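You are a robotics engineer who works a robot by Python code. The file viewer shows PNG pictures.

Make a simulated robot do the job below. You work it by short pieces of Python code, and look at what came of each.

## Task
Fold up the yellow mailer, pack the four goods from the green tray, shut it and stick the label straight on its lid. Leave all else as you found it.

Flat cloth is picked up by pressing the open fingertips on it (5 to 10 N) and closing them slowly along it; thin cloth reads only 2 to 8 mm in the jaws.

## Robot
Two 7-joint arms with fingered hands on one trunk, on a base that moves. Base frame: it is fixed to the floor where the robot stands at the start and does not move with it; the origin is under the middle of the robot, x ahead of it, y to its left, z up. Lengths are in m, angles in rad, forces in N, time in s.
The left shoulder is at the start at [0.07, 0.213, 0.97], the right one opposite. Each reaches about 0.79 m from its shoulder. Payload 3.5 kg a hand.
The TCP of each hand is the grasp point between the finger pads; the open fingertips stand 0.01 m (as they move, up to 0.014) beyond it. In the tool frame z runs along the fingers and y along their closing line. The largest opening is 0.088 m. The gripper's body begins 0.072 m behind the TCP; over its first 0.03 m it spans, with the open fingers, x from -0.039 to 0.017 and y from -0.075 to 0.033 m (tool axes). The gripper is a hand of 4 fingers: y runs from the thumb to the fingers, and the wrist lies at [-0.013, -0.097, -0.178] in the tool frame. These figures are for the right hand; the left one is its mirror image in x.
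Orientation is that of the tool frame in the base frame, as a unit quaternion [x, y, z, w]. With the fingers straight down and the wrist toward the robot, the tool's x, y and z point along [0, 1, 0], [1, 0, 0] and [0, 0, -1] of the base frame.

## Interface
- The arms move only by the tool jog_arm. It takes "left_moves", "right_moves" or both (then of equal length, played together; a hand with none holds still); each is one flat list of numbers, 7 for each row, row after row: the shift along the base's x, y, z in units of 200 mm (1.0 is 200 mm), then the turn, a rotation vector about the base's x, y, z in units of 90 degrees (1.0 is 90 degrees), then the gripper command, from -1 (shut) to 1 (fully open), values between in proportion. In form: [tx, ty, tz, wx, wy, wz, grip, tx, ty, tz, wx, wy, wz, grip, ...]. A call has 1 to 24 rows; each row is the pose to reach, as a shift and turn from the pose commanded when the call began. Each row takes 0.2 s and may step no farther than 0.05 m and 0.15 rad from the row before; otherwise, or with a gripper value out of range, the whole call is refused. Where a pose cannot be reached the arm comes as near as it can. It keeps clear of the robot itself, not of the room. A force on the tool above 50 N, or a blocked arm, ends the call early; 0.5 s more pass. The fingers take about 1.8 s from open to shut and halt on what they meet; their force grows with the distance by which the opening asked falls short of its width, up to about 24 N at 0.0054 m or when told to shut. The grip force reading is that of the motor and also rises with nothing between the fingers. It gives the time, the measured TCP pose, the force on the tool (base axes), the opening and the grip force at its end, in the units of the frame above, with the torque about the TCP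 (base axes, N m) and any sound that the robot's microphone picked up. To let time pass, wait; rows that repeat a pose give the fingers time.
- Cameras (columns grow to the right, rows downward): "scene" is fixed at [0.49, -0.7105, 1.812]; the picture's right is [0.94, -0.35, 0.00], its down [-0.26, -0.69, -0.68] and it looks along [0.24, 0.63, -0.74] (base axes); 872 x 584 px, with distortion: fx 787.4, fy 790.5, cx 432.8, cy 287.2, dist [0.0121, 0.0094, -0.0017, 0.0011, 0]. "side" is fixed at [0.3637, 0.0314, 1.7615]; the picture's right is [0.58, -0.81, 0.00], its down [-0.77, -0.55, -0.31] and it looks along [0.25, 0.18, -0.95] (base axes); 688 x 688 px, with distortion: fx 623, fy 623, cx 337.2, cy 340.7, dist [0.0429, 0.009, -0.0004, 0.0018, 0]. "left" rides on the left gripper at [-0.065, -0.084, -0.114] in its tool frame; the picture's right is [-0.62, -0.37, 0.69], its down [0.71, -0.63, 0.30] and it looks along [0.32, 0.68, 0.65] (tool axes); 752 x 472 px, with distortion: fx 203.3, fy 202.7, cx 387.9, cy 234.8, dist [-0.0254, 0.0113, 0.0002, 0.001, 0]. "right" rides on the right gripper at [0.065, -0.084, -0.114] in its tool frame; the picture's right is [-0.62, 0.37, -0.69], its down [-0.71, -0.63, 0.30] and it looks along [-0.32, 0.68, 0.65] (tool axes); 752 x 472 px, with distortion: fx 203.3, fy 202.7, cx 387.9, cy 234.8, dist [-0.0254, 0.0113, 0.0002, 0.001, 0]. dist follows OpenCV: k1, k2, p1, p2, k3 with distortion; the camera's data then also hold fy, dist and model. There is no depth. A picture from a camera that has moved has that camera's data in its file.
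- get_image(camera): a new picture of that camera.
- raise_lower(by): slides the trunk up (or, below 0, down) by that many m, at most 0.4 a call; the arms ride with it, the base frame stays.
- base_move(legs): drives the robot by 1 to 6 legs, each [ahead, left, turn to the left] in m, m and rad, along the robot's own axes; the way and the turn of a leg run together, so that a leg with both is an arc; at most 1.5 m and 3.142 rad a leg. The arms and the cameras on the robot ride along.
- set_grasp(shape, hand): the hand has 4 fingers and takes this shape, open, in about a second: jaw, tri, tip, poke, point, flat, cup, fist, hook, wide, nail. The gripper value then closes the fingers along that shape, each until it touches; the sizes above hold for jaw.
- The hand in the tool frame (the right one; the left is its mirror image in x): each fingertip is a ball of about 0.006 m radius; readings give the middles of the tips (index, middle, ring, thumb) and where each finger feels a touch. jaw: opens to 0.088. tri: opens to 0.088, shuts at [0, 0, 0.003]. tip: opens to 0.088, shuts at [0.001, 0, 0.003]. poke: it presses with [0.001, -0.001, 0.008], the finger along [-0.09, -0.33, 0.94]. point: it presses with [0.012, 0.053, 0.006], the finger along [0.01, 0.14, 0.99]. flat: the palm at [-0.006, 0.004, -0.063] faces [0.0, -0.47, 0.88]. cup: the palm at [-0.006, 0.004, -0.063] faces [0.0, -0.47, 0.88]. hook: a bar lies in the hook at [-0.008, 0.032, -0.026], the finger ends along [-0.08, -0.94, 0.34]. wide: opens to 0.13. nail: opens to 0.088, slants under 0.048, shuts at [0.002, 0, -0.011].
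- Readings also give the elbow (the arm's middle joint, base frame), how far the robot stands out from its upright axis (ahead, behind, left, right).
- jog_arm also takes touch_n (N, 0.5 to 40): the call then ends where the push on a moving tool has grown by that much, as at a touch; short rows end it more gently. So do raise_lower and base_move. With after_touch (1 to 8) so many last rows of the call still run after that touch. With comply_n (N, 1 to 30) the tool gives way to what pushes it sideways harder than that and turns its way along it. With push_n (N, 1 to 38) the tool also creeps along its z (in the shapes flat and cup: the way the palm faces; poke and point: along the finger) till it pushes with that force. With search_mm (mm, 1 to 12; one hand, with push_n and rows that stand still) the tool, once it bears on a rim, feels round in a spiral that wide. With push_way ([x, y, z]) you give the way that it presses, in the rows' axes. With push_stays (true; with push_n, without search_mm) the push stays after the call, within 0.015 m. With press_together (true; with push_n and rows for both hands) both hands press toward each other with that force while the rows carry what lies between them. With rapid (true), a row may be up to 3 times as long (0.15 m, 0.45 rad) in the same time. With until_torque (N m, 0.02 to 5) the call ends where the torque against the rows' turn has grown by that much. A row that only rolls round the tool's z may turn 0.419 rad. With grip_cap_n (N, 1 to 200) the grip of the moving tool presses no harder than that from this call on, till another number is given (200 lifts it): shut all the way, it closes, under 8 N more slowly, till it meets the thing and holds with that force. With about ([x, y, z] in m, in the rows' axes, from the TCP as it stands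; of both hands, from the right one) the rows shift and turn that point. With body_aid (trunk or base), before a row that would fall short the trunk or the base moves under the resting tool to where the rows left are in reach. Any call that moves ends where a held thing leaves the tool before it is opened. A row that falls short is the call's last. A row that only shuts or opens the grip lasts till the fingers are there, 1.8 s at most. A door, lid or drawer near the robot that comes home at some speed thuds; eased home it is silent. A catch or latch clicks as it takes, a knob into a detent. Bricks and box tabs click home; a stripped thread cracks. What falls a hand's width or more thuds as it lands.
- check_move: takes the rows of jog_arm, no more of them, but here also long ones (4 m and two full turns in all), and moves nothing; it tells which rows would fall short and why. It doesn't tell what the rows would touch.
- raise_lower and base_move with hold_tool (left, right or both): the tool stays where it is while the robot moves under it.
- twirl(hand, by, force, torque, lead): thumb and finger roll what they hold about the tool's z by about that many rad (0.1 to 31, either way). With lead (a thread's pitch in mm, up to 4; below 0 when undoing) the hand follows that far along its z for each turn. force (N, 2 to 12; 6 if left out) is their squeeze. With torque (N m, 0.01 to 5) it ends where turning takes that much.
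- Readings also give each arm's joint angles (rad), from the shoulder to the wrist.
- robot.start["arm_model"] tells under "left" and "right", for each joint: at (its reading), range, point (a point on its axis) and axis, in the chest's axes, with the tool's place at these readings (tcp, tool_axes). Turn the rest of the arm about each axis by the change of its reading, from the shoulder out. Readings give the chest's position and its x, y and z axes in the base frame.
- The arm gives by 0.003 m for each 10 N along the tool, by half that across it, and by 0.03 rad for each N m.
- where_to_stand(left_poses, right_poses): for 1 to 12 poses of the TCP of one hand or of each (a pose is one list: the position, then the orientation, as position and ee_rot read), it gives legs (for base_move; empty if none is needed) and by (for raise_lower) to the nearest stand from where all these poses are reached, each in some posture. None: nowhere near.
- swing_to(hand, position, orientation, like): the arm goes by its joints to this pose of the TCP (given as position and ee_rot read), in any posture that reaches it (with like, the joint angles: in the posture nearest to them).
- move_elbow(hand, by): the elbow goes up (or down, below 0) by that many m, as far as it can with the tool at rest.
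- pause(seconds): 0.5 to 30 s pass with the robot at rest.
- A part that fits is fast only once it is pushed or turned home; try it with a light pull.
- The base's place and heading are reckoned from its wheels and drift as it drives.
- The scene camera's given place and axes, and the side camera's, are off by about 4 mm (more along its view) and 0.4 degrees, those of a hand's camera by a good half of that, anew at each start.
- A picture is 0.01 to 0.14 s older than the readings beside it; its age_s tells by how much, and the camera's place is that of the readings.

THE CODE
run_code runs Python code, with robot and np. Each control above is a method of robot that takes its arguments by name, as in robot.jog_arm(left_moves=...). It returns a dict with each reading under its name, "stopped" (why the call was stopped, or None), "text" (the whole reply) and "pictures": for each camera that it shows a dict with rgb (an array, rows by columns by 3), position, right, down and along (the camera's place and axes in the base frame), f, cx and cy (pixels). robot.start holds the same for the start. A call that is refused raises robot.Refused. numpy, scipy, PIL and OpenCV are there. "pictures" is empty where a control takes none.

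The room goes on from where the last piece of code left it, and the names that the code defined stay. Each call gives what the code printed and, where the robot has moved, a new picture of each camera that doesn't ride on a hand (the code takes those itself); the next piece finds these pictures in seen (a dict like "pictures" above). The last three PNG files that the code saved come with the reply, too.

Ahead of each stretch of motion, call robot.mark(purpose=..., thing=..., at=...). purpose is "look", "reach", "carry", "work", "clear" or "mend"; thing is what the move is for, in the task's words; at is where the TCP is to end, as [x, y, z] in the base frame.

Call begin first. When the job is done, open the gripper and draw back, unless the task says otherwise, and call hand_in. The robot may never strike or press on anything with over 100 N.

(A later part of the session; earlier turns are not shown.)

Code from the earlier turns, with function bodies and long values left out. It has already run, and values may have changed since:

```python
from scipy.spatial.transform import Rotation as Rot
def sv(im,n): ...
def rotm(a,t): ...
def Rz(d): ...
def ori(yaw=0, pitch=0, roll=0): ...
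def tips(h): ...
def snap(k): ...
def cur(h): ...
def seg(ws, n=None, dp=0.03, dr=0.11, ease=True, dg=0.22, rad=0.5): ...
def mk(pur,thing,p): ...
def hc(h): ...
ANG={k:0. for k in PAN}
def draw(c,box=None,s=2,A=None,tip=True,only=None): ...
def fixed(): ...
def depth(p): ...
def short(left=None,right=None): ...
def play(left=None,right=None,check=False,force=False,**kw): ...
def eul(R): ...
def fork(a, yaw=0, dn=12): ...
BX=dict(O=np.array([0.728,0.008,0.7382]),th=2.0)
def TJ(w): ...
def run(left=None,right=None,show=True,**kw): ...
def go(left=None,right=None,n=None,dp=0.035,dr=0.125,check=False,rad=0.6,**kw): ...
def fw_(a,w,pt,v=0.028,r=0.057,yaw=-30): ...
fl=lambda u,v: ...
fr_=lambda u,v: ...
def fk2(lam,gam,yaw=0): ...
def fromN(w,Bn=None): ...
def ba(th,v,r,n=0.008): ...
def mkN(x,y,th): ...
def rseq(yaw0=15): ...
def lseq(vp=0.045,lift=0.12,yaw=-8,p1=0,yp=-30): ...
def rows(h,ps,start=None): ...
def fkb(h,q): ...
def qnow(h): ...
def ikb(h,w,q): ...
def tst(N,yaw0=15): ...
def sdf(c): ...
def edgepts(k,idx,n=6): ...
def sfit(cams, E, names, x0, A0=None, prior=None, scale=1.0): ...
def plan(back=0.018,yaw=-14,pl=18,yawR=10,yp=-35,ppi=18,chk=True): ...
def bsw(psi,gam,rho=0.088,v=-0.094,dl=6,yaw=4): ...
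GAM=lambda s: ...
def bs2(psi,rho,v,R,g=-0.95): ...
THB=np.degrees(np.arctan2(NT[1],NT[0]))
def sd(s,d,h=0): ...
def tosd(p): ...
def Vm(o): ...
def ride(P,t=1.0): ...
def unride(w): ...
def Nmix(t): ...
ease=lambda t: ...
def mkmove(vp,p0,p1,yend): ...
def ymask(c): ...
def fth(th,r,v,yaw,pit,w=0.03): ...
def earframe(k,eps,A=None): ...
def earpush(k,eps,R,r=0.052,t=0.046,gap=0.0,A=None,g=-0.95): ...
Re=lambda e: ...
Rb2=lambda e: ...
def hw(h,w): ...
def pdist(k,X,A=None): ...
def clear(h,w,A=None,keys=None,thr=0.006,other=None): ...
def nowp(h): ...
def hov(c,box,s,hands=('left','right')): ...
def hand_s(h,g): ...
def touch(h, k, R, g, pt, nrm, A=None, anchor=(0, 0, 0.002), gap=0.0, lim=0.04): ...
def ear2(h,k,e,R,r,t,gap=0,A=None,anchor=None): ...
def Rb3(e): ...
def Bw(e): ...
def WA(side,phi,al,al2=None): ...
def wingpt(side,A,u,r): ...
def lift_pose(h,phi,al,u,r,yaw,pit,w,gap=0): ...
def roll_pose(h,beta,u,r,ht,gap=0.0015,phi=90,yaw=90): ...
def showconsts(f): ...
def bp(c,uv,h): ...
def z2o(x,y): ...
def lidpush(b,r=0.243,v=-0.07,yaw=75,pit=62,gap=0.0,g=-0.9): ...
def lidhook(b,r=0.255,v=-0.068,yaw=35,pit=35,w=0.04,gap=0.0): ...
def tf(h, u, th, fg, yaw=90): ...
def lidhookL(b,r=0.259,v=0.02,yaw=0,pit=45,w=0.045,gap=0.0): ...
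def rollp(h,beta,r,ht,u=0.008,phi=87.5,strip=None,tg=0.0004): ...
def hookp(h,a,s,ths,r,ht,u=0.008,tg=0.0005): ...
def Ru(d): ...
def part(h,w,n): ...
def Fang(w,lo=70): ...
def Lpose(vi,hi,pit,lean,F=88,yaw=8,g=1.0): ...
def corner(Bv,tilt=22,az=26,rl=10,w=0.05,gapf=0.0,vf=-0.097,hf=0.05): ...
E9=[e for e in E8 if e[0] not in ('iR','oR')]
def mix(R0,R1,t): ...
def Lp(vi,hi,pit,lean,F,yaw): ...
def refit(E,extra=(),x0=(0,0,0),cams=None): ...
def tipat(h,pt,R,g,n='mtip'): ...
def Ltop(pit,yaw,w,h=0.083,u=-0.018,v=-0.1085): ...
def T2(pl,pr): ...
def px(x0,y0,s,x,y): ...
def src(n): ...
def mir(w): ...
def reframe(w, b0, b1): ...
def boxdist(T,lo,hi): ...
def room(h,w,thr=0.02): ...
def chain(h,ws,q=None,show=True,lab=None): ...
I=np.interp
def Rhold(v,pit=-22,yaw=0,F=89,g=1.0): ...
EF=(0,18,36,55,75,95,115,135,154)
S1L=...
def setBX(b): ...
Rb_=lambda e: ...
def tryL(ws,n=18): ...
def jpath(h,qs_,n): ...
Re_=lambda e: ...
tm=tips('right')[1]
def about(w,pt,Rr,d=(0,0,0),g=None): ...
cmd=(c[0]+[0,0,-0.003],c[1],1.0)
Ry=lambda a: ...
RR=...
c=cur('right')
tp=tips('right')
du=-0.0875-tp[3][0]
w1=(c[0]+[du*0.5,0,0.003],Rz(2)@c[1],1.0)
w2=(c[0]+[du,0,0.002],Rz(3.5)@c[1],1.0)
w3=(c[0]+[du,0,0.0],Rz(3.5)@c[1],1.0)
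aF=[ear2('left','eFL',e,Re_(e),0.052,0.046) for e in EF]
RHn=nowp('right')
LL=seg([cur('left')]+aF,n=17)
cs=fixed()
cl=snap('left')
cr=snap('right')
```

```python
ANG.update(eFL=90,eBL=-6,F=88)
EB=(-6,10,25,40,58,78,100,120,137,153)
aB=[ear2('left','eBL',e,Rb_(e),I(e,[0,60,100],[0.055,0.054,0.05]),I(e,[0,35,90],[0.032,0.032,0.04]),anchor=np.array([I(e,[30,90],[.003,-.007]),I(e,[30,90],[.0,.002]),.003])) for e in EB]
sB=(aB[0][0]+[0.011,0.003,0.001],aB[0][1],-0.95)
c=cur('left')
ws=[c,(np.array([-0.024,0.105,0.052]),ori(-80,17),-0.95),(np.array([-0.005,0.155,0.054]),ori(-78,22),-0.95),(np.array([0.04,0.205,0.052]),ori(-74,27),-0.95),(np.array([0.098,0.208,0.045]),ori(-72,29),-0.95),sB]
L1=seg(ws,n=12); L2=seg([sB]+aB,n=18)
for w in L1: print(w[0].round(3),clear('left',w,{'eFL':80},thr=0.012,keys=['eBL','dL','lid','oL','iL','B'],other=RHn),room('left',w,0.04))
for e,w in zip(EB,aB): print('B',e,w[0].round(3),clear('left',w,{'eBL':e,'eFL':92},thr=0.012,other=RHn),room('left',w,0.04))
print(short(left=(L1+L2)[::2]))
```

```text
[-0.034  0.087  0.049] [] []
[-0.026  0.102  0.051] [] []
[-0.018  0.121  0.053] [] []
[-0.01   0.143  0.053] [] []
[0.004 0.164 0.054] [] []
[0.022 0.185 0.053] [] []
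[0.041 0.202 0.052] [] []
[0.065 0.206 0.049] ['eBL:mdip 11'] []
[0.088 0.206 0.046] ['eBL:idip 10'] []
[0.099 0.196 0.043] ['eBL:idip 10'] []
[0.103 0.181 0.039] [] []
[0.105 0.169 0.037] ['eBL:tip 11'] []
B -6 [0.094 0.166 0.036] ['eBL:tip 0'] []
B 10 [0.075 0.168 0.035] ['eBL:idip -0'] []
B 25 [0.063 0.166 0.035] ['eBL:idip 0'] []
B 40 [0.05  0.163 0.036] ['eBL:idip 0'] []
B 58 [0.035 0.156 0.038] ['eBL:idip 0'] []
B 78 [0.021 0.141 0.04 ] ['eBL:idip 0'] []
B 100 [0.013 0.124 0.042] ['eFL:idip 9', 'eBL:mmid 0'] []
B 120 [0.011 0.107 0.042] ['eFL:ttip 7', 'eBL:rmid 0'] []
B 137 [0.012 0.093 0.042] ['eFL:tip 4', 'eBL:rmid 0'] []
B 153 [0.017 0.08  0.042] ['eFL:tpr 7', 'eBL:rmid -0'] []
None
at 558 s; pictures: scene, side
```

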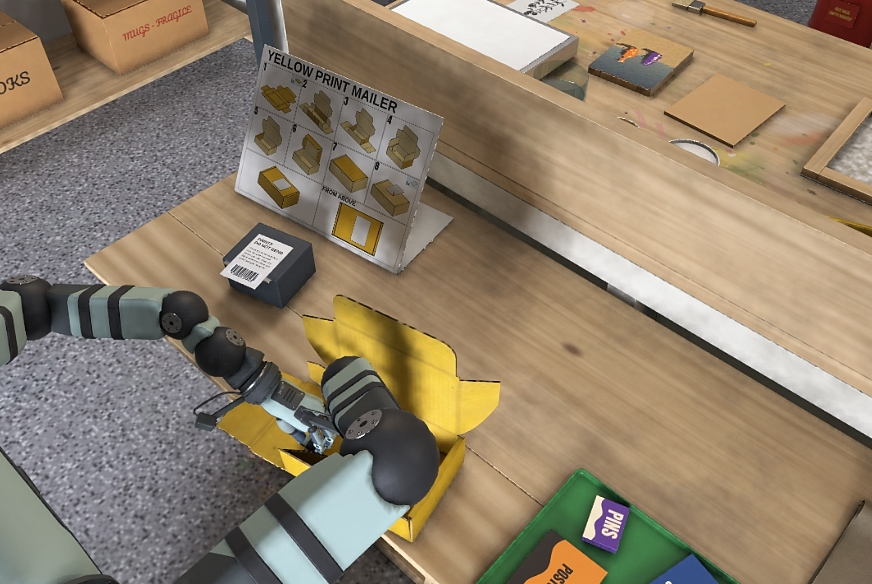

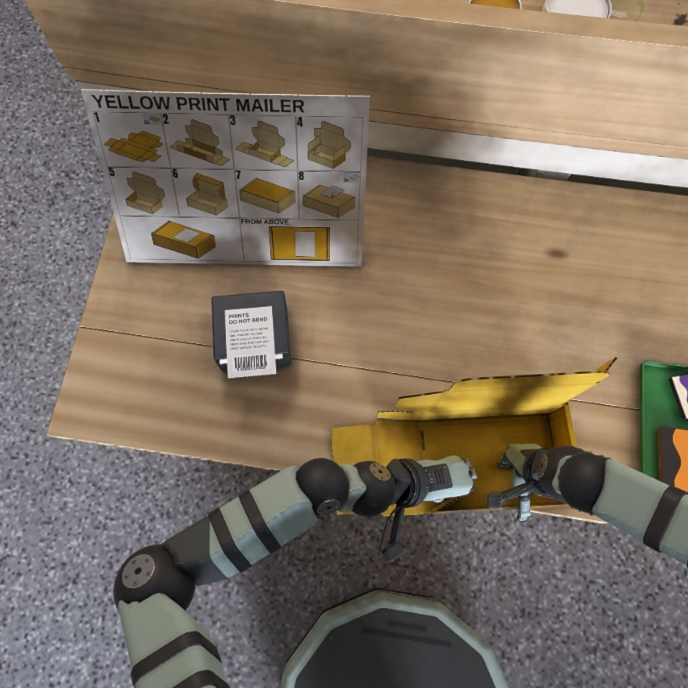

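```python
mk('reach','rear left ear of the mailer',sB[0])
r=play(left=L1)
cs=fixed(); x=refit(E9,('B',),(0,0,0))
sv(draw(cs['side'],(300,330,688,600),2.6),'a.png')
cl=snap('left'); cr=snap('right'); sv(draw(cl,None,1.5),'b.png'); sv(draw(cr,None,1.5),'c.png')
```

```text
t 562.2 stopped: None
  l box [0.105 0.167 0.037] F [0.2 0.4 0.1] w 0.0007 gf 0.0 q [0.86, 0.778, 2.033, 1.288, 0.503, -0.415, -2.323]
  r box [-0.05  -0.019  0.035] F [-8.1 -1.8 25. ] w 0.076 gf 0.2 q [1.833, 0.195, 0.852, 1.607, 0.852, -0.103, -0.365]
  | right_still pressing with: 24
  | right_touch: [-, [-0.0073, 0.0506, 0.0086], -, [0.001, -0.0428, -0.0158]]
{'x': 0.8, 'y': 1.0, 'yaw': -0.2, 'B': 91.3} inl 0.71
box now {'O': array([ 0.624, -0.102,  0.738]), 'th': np.float64(39.261908186887844)}
at 566 s; pictures: scene, side, a.png, b.png, c.png
```

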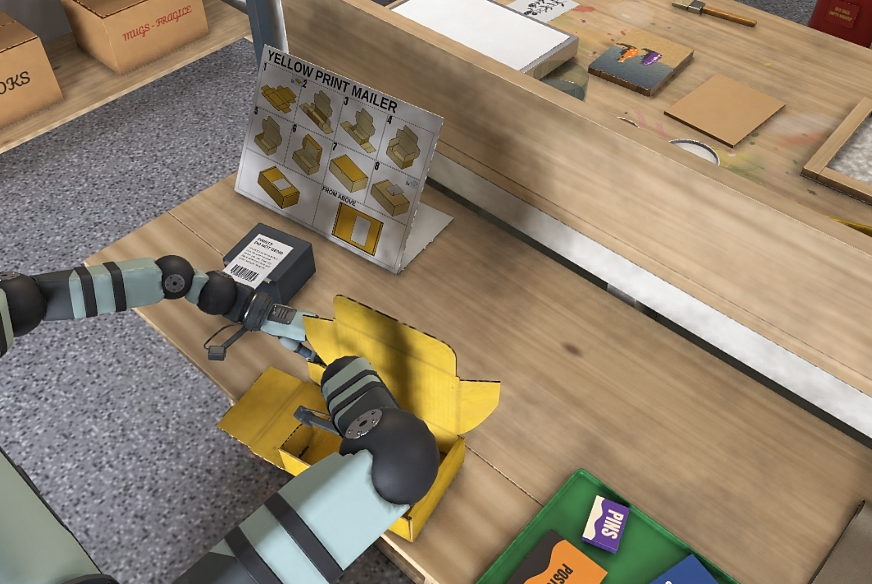

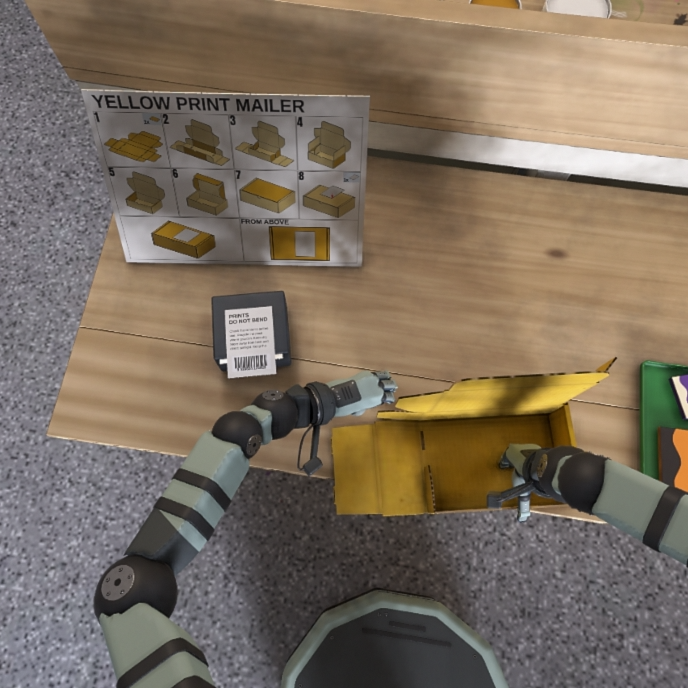

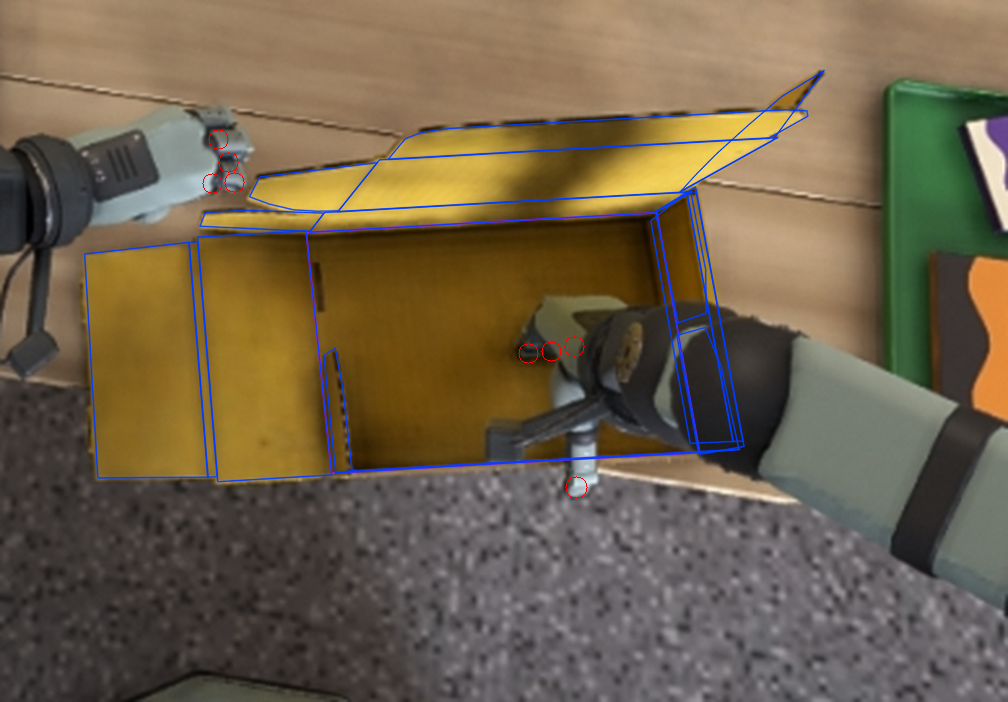

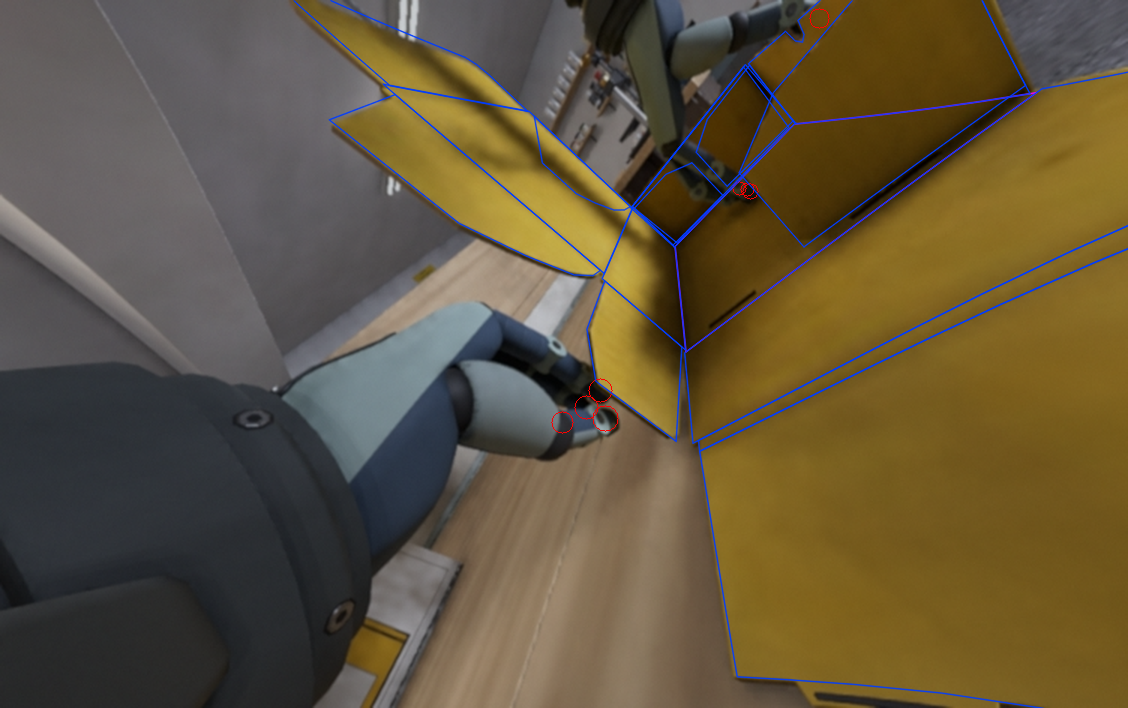

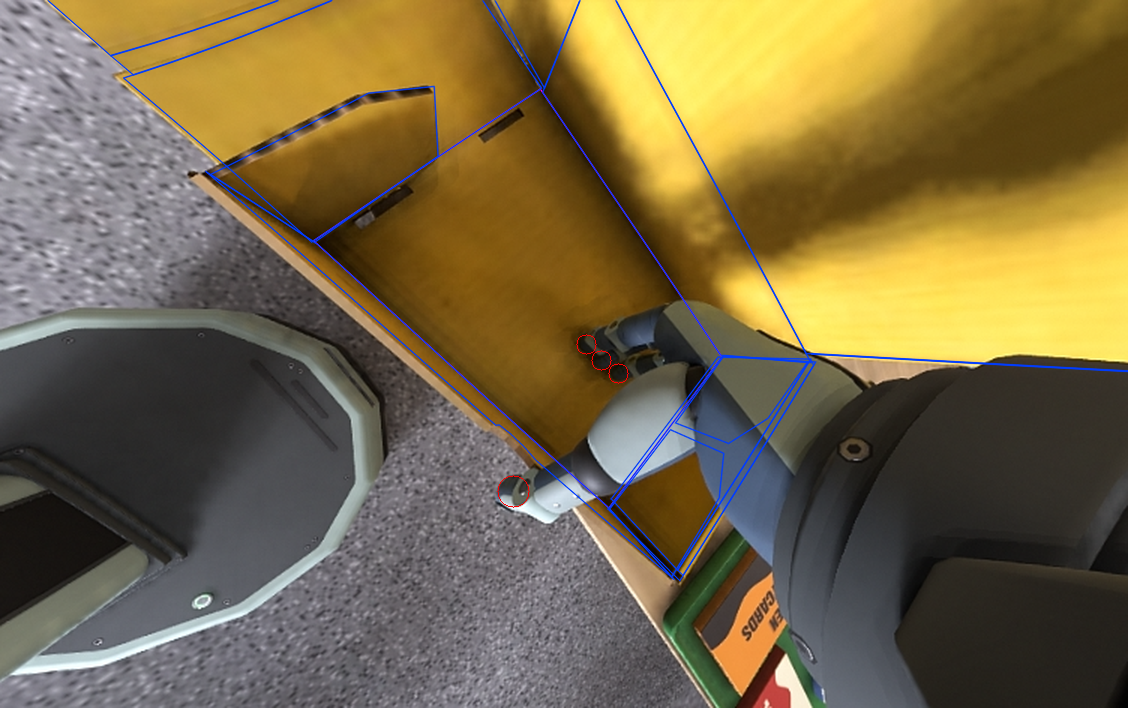

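```python
ANG.update(F=86.5)
mk('work','rear left ear of the mailer',aB[-1][0])
L2=seg([cur('left')]+aB,n=19)
r=play(left=L2+[L2[-1]]*2)
cs=fixed(); ANG.update(eBL=150)
E10=[e for e in E9 if e[0]!='eBL']
x=refit(E10,('B',),(0,0,0))
sv(draw(cs['side'],(300,330,688,600),2.6),'a.png')
cl=snap('left'); cr=snap('right'); sv(draw(cl,None,1.5),'b.png'); sv(draw(cr,None,1.5),'c.png')
```

```text
t 571.8 stopped: None
  l box [0.017 0.08  0.043] F [-1.1  0.1 -0.3] w 0.002 gf 0.0 q [0.836, 0.712, 2.021, 1.665, 0.581, 0.051, -2.171]
  r box [-0.051 -0.02   0.035] F [-7.3 -0.5 24.6] w 0.0761 gf 0.0 q [1.833, 0.195, 0.852, 1.607, 0.852, -0.103, -0.365]
  | left_mean force: [-0.66, 0.35, -0.14]
  | left_touch: [-, -, [0.029, 0.0245, -0.0127], -]
  | right_mean force: [-5.07, -5.79, 24.09]
  | right_still pressing with: 24
  | right_touch: [-, [-0.0067, 0.0512, 0.0091], -, [0.0008, -0.0421, -0.015]]
{'x': 0.2, 'y': -0.9, 'yaw': 0.1, 'B': 91.3} inl 0.7
box now {'O': array([ 0.625, -0.103,  0.738]), 'th': np.float64(39.33259807992798)}
at 576 s; pictures: scene, side, a.png, b.png, c.png
```

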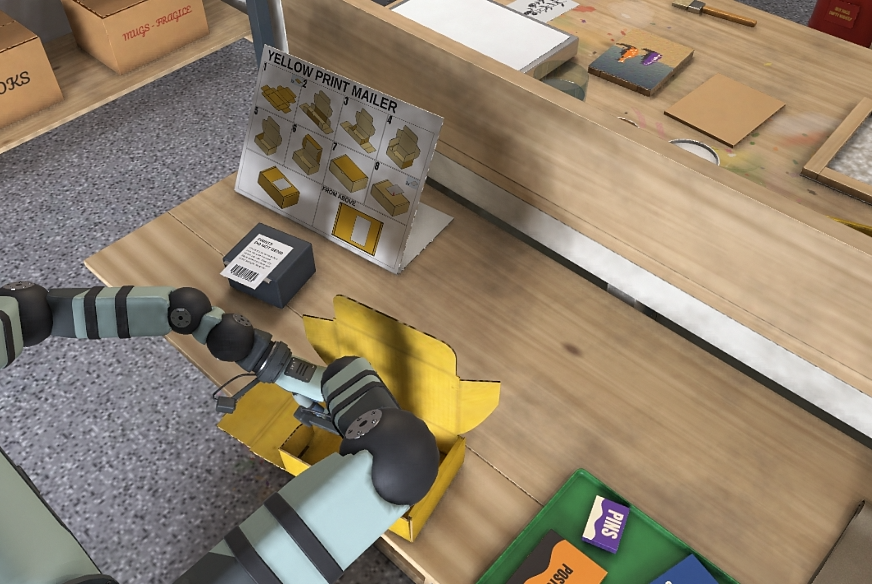

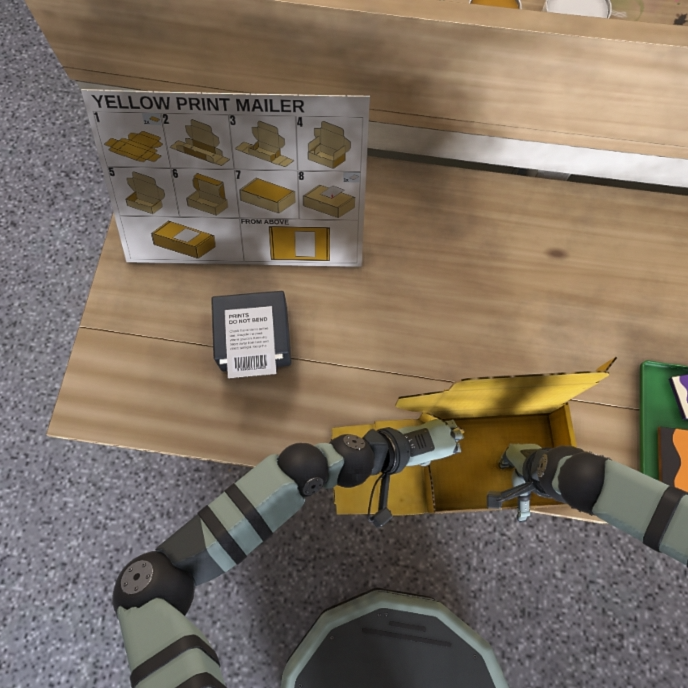

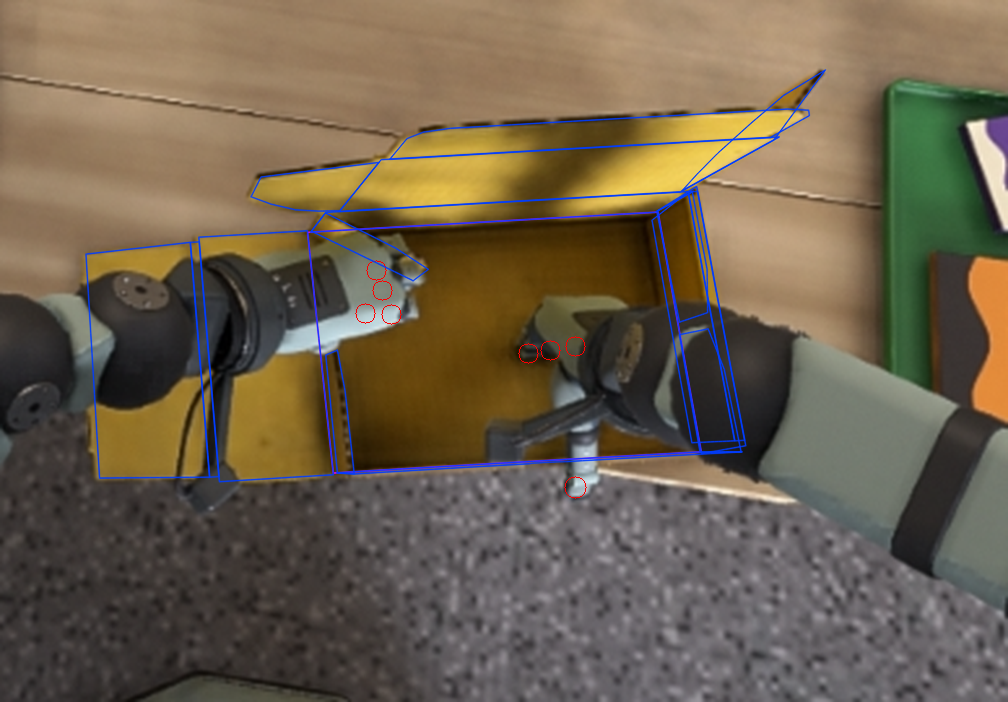

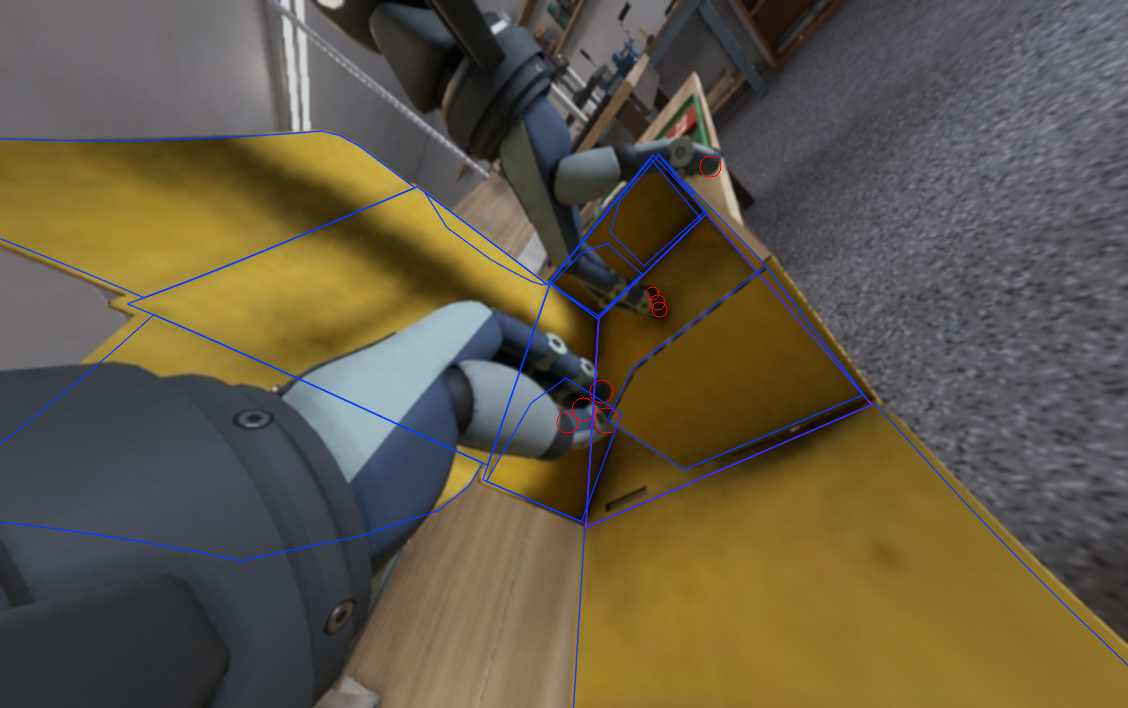

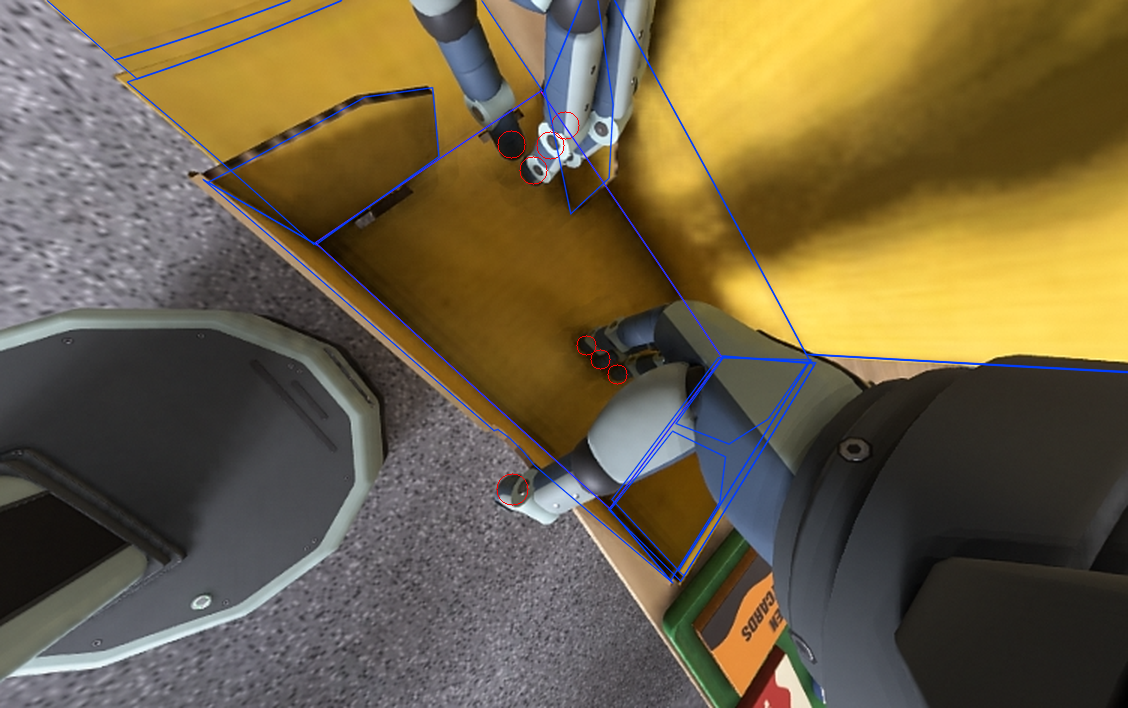

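```python
ANG.update(eBL=90,F=86)
RHn=nowp('right')
P1L=[lift_pose('left',*s) for s in S1L]
P2L=[rollp('left',b,r_,ht,strip=st_) for b,r_,ht,st_ in[(45,0.045,0.052,None),(68,0.046,0.052,None),(92,0.047,0.05,35),(112,0.046,0.046,45),(132,0.044,0.042,55),(150,0.042,0.038,62),(166,0.04,0.035,68)]]
w0=P1L[0][0]; bk=-w0[1][:,2]*[1,1,0]; c=cur('left')
print([ (n,round(depth(part('left',w0,n)),3),part('left',w0,n).round(3)) for n in('itip','mtip','rtip','mpip','ttip')])
TL=[c,(np.array([0.016,0.118,0.05]),ori(-76,27),-0.9),(np.array([-0.005,0.19,0.075]),ori(-72,38),-0.3),(np.array([-0.07,0.28,0.06]),ori(-64,56),0.6),(w0[0]+bk*0.055+[0,0,0.045],ori(-60,70),1),(w0[0]+bk*0.04+[0,0,-0.006],w0[1],1),(w0[0]+[0,0,-0.005],w0[1],1)]
L3=seg(TL,dp=0.035,dr=0.125); print(len(L3))
print([(i,c_) for i,w in enumerate(L3) for c_ in [clear('left',w,thr=0.008,other=RHn)+room('left',w,0.03)] if c_])
for w,A in P1L: print('lift',w[0].round(3),clear('left',w,A,thr=0.008,other=RHn))
for w in P2L: print('roll',w[0].round(3),clear('left',w,keys=['dL','lid','B','F'],thr=0.008,other=RHn))
print(short(left=TL[1:]+[p[0] for p in P1L]+P2L))
```

```text
[('itip', np.float64(-0.035), array([-0.058,  0.224, -0.016])), ('mtip', np.float64(-0.025), array([-0.046,  0.231, -0.016])), ('rtip', np.float64(-0.016), array([-0.035,  0.241, -0.015])), ('mpip', np.float64(-0.044), array([-0.06 ,  0.258, -0.007])), ('ttip', np.float64(-0.053), array([-0.07 ,  0.254, -0.111]))]
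16
[(0, ['eBL:tip -5']), (1, ['eBL:rdip -7']), (2, ['eBL:mdip 7']), (12, ['iL:itip 7']), (15, ['iL:mpip 5'])]
lift [-0.063  0.243 -0.063] ['iL:mpip 0']
lift [-0.063  0.242 -0.027] ['iL:mdip -0']
lift [-0.063  0.232  0.008] ['iL:itip 0']
lift [-0.055  0.211  0.044] ['iL:itip 0']
lift [-0.037  0.177  0.074] ['iL:itip 0']
lift [-0.019  0.142  0.086] ['iL:itip 0']
lift [-0.006  0.116  0.085] ['oL:ttip 8', 'iL:itip 0']
roll [-0.001  0.107  0.084] []
roll [-0.001  0.1    0.078] []
roll [-0.001  0.095  0.069] []
roll [-0.001  0.095  0.058] []
roll [-0.001  0.097  0.049] []
roll [-0.001  0.102  0.042] []
roll [-0.001  0.107  0.038] []
None
at 578 s; pictures: scene, side
```

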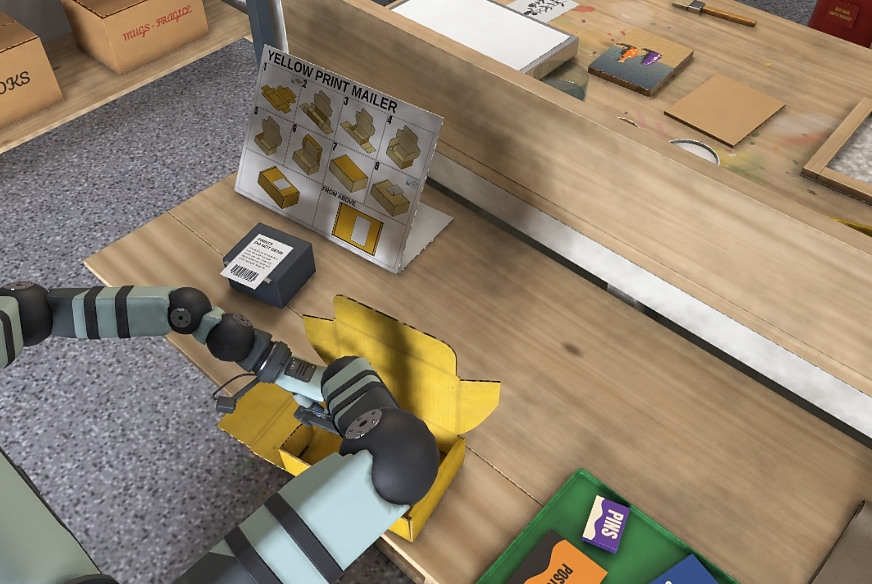

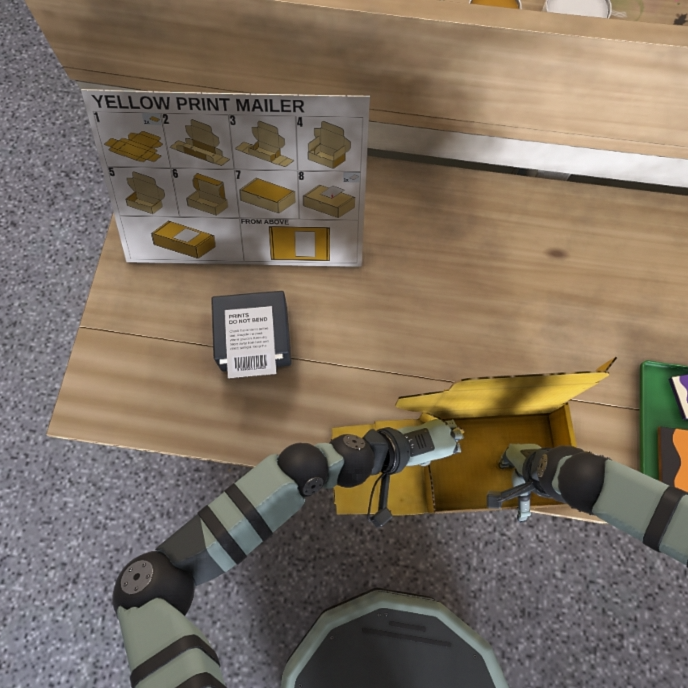

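```python
TL[4]=(w0[0]+bk*0.062+[0,0,0.045],ori(-60,70),1); TL[5]=(w0[0]+bk*0.052+[0,0,-0.007],w0[1],1)
L3=seg(TL,n=18)
print([(i,c_) for i,w in enumerate(L3) for c_ in [clear('left',w,thr=0.01,other=RHn)+room('left',w,0.03)] if c_])
mk('reach','left side wall of the mailer',TL[-1][0])
r=play(left=L3)
cs=fixed(); x=refit(E10,('B',),(0,0,0))
sv(draw(cs['side'],(300,330,688,600),2.6),'a.png')
cl=snap('left'); cr=snap('right'); sv(draw(cl,None,1.5),'b.png'); sv(draw(cr,None,1.5),'c.png')
```

```text
[(0, ['eBL:tip -8']), (1, ['eBL:rtip -7']), (2, ['eBL:mdip -0']), (16, ['iL:mmid 8']), (17, ['iL:mpip 5'])]
t 583.4 stopped: None
  l box [-0.063  0.242 -0.069] F [ 0.1 -0.8  0.4] w 0.0811 gf 0.0 q [0.033, 0.548, 2.243, 0.946, -0.752, -1.23, -2.122]
  r box [-0.052 -0.019  0.035] F [-7.4 -1.4 24.8] w 0.0768 gf 0.0 q [1.833, 0.195, 0.852, 1.606, 0.85, -0.105, -0.367]
  | right_still pressing with: 24
  | right_touch: [-, [-0.0071, 0.051, 0.0084], -, [0.0014, -0.0408, -0.0157]]
{'x': -1.4, 'y': 0.2, 'yaw': 0.1, 'B': 90.9} inl 0.82
box now {'O': array([ 0.623, -0.103,  0.738]), 'th': np.float64(39.4103053779662)}
at 588 s; pictures: scene, side, a.png, b.png, c.png
```

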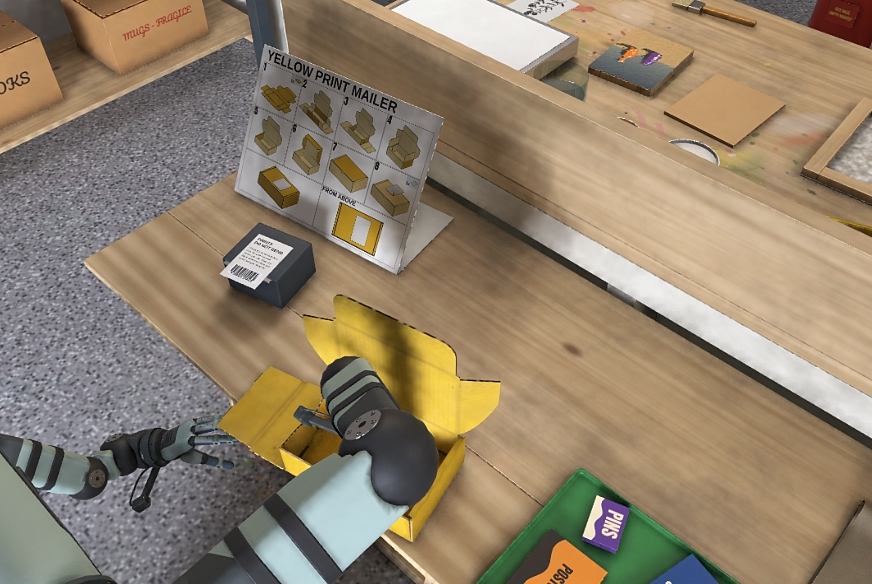

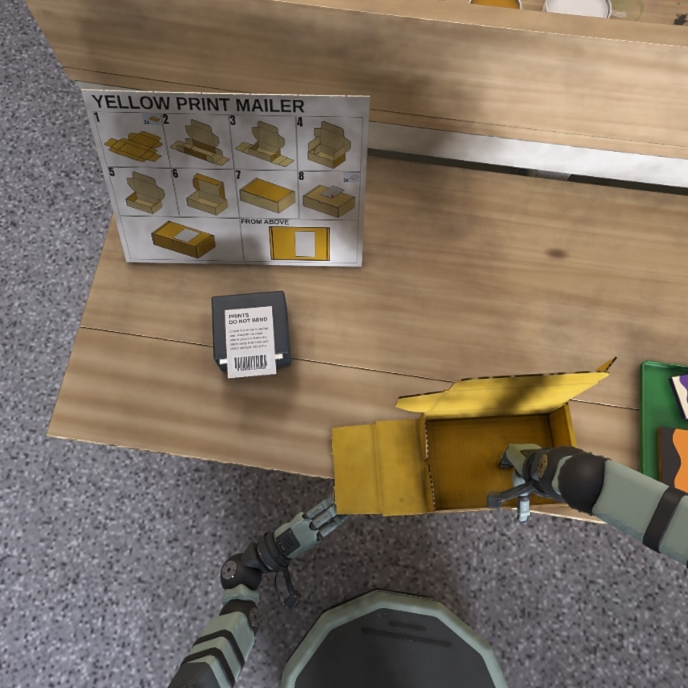

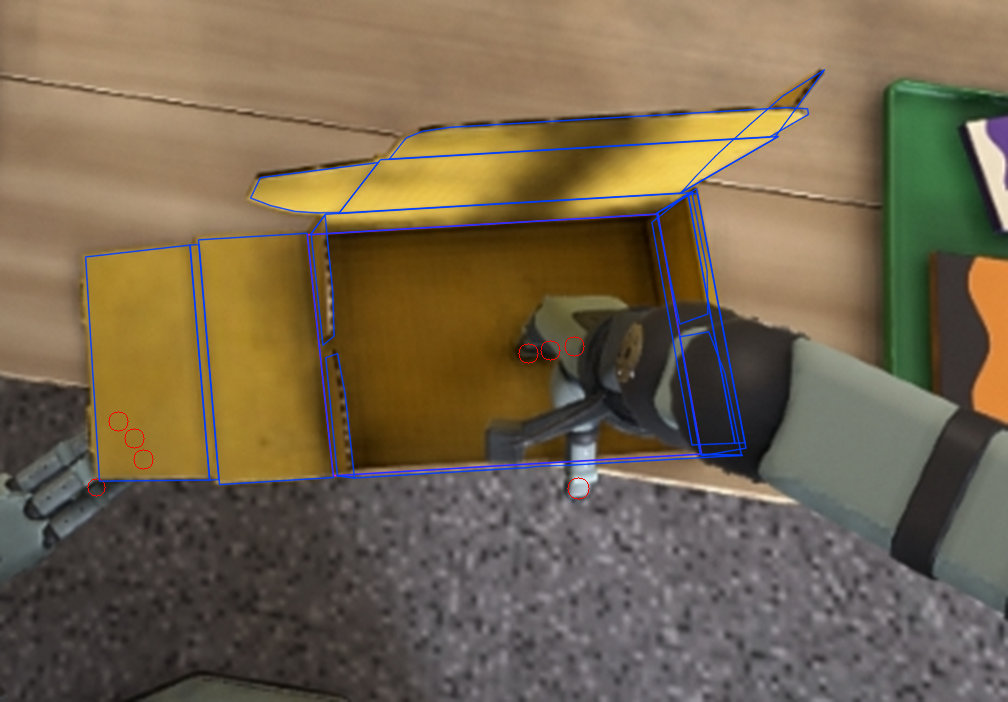

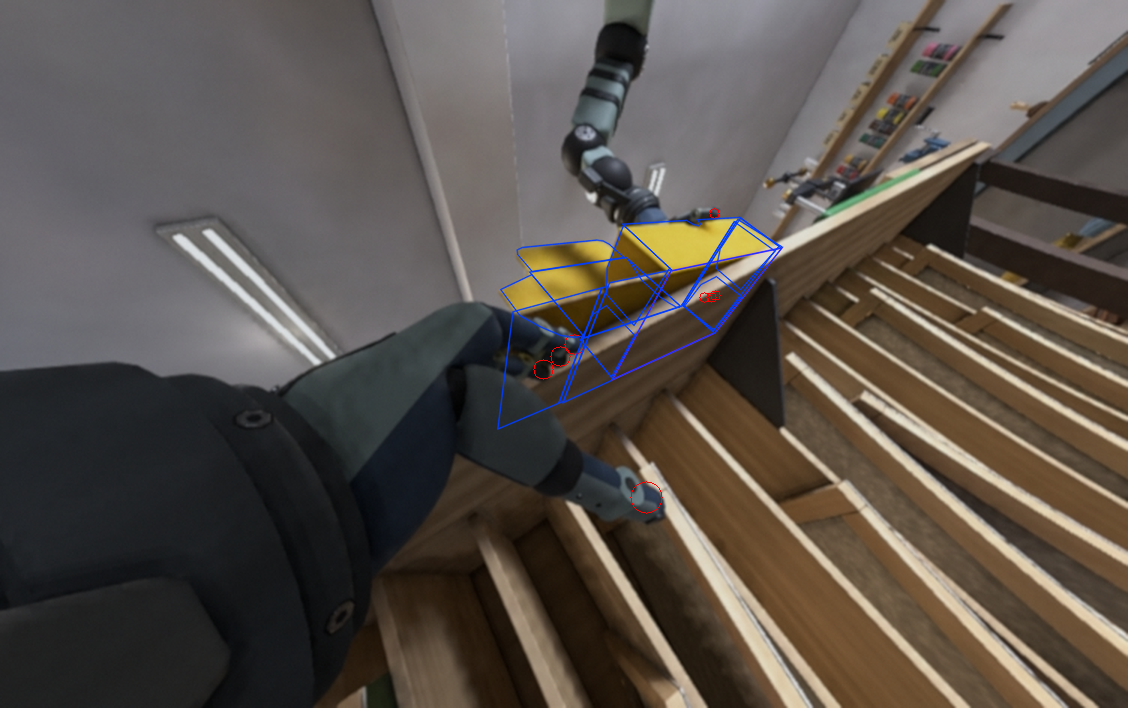

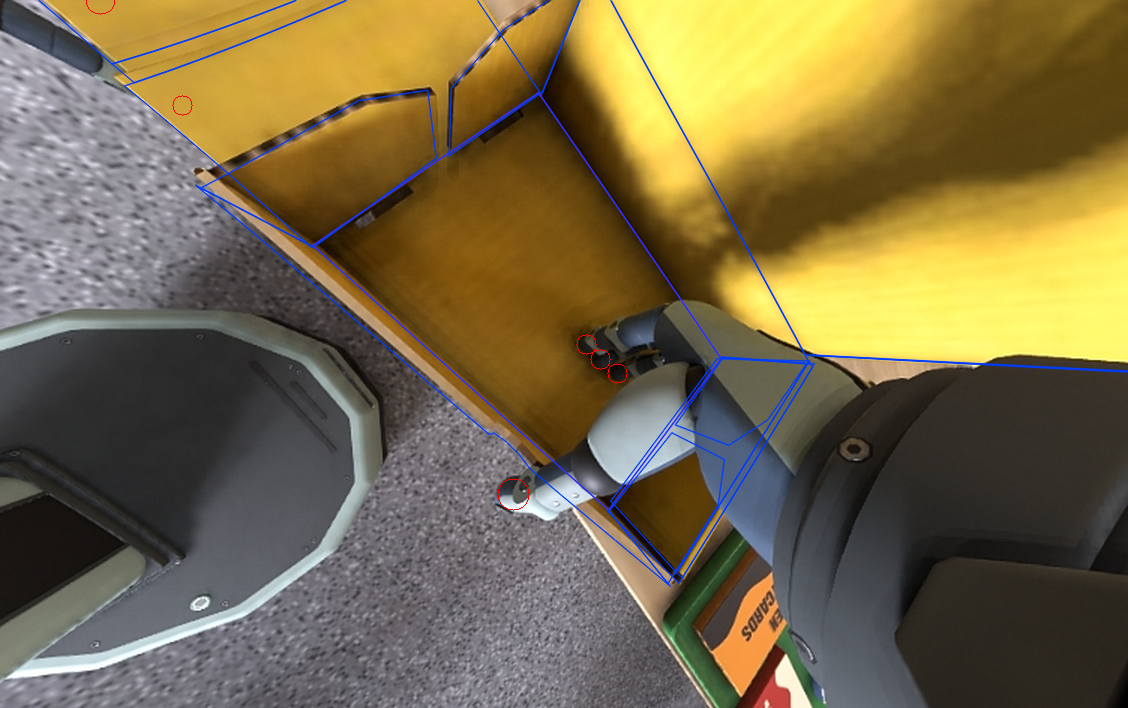

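```python
ANG.update(F=88)
L4=seg([cur('left')]+[p for p,A in P1L],n=16,ease=False)+seg([P1L[-1][0]]+P2L[:3],n=8,ease=False)
print(max(Rot.from_matrix(a[1]@b[1].T).magnitude() for a,b in zip(L4,L4[1:])),max(np.linalg.norm(a[0]-b[0]) for a,b in zip(L4,L4[1:])))
mk('work','left side wall of the mailer',L4[-1][0])
r=play(left=L4)
print(tips('left'))
ANG.update(oL=87.5,tL=35,iL=57)
cs=fixed()
sv(draw(cs['side'],(360,350,640,560),3.4),'a.png')
cl=snap('left'); cr=snap('right'); sv(draw(cl,(230,60,600,400),2.6),'b.png'); sv(draw(cr,(60,0,460,260),2.6),'c.png')
```

```text
0.07307185670699147 0.015004575396469334
t 594.0 stopped: None
  l box [-0.001  0.096  0.07 ] F [-0.7  2.   2.2] w 0.0528 gf 0.0 q [1.096, 0.829, 1.634, 1.649, 0.333, -0.372, -2.142]
  r box [-0.05  -0.019  0.035] F [-6.3 -0.1 25. ] w 0.0759 gf 0.0 q [1.833, 0.197, 0.852, 1.607, 0.85, -0.101, -0.365]
  | left_touch: [-, [0.0094, 0.0313, 0.01], -, -]
  | right_still pressing with: 24
  | right_touch: [-, [-0.0062, 0.0511, 0.0086], -, [0.0013, -0.0408, -0.016]]
[[-0.005  0.067  0.082]
 [ 0.009  0.067  0.083]
 [ 0.022  0.068  0.085]
 [-0.001  0.122  0.05 ]]
at 598 s; pictures: scene, side, a.png, b.png, c.png
```

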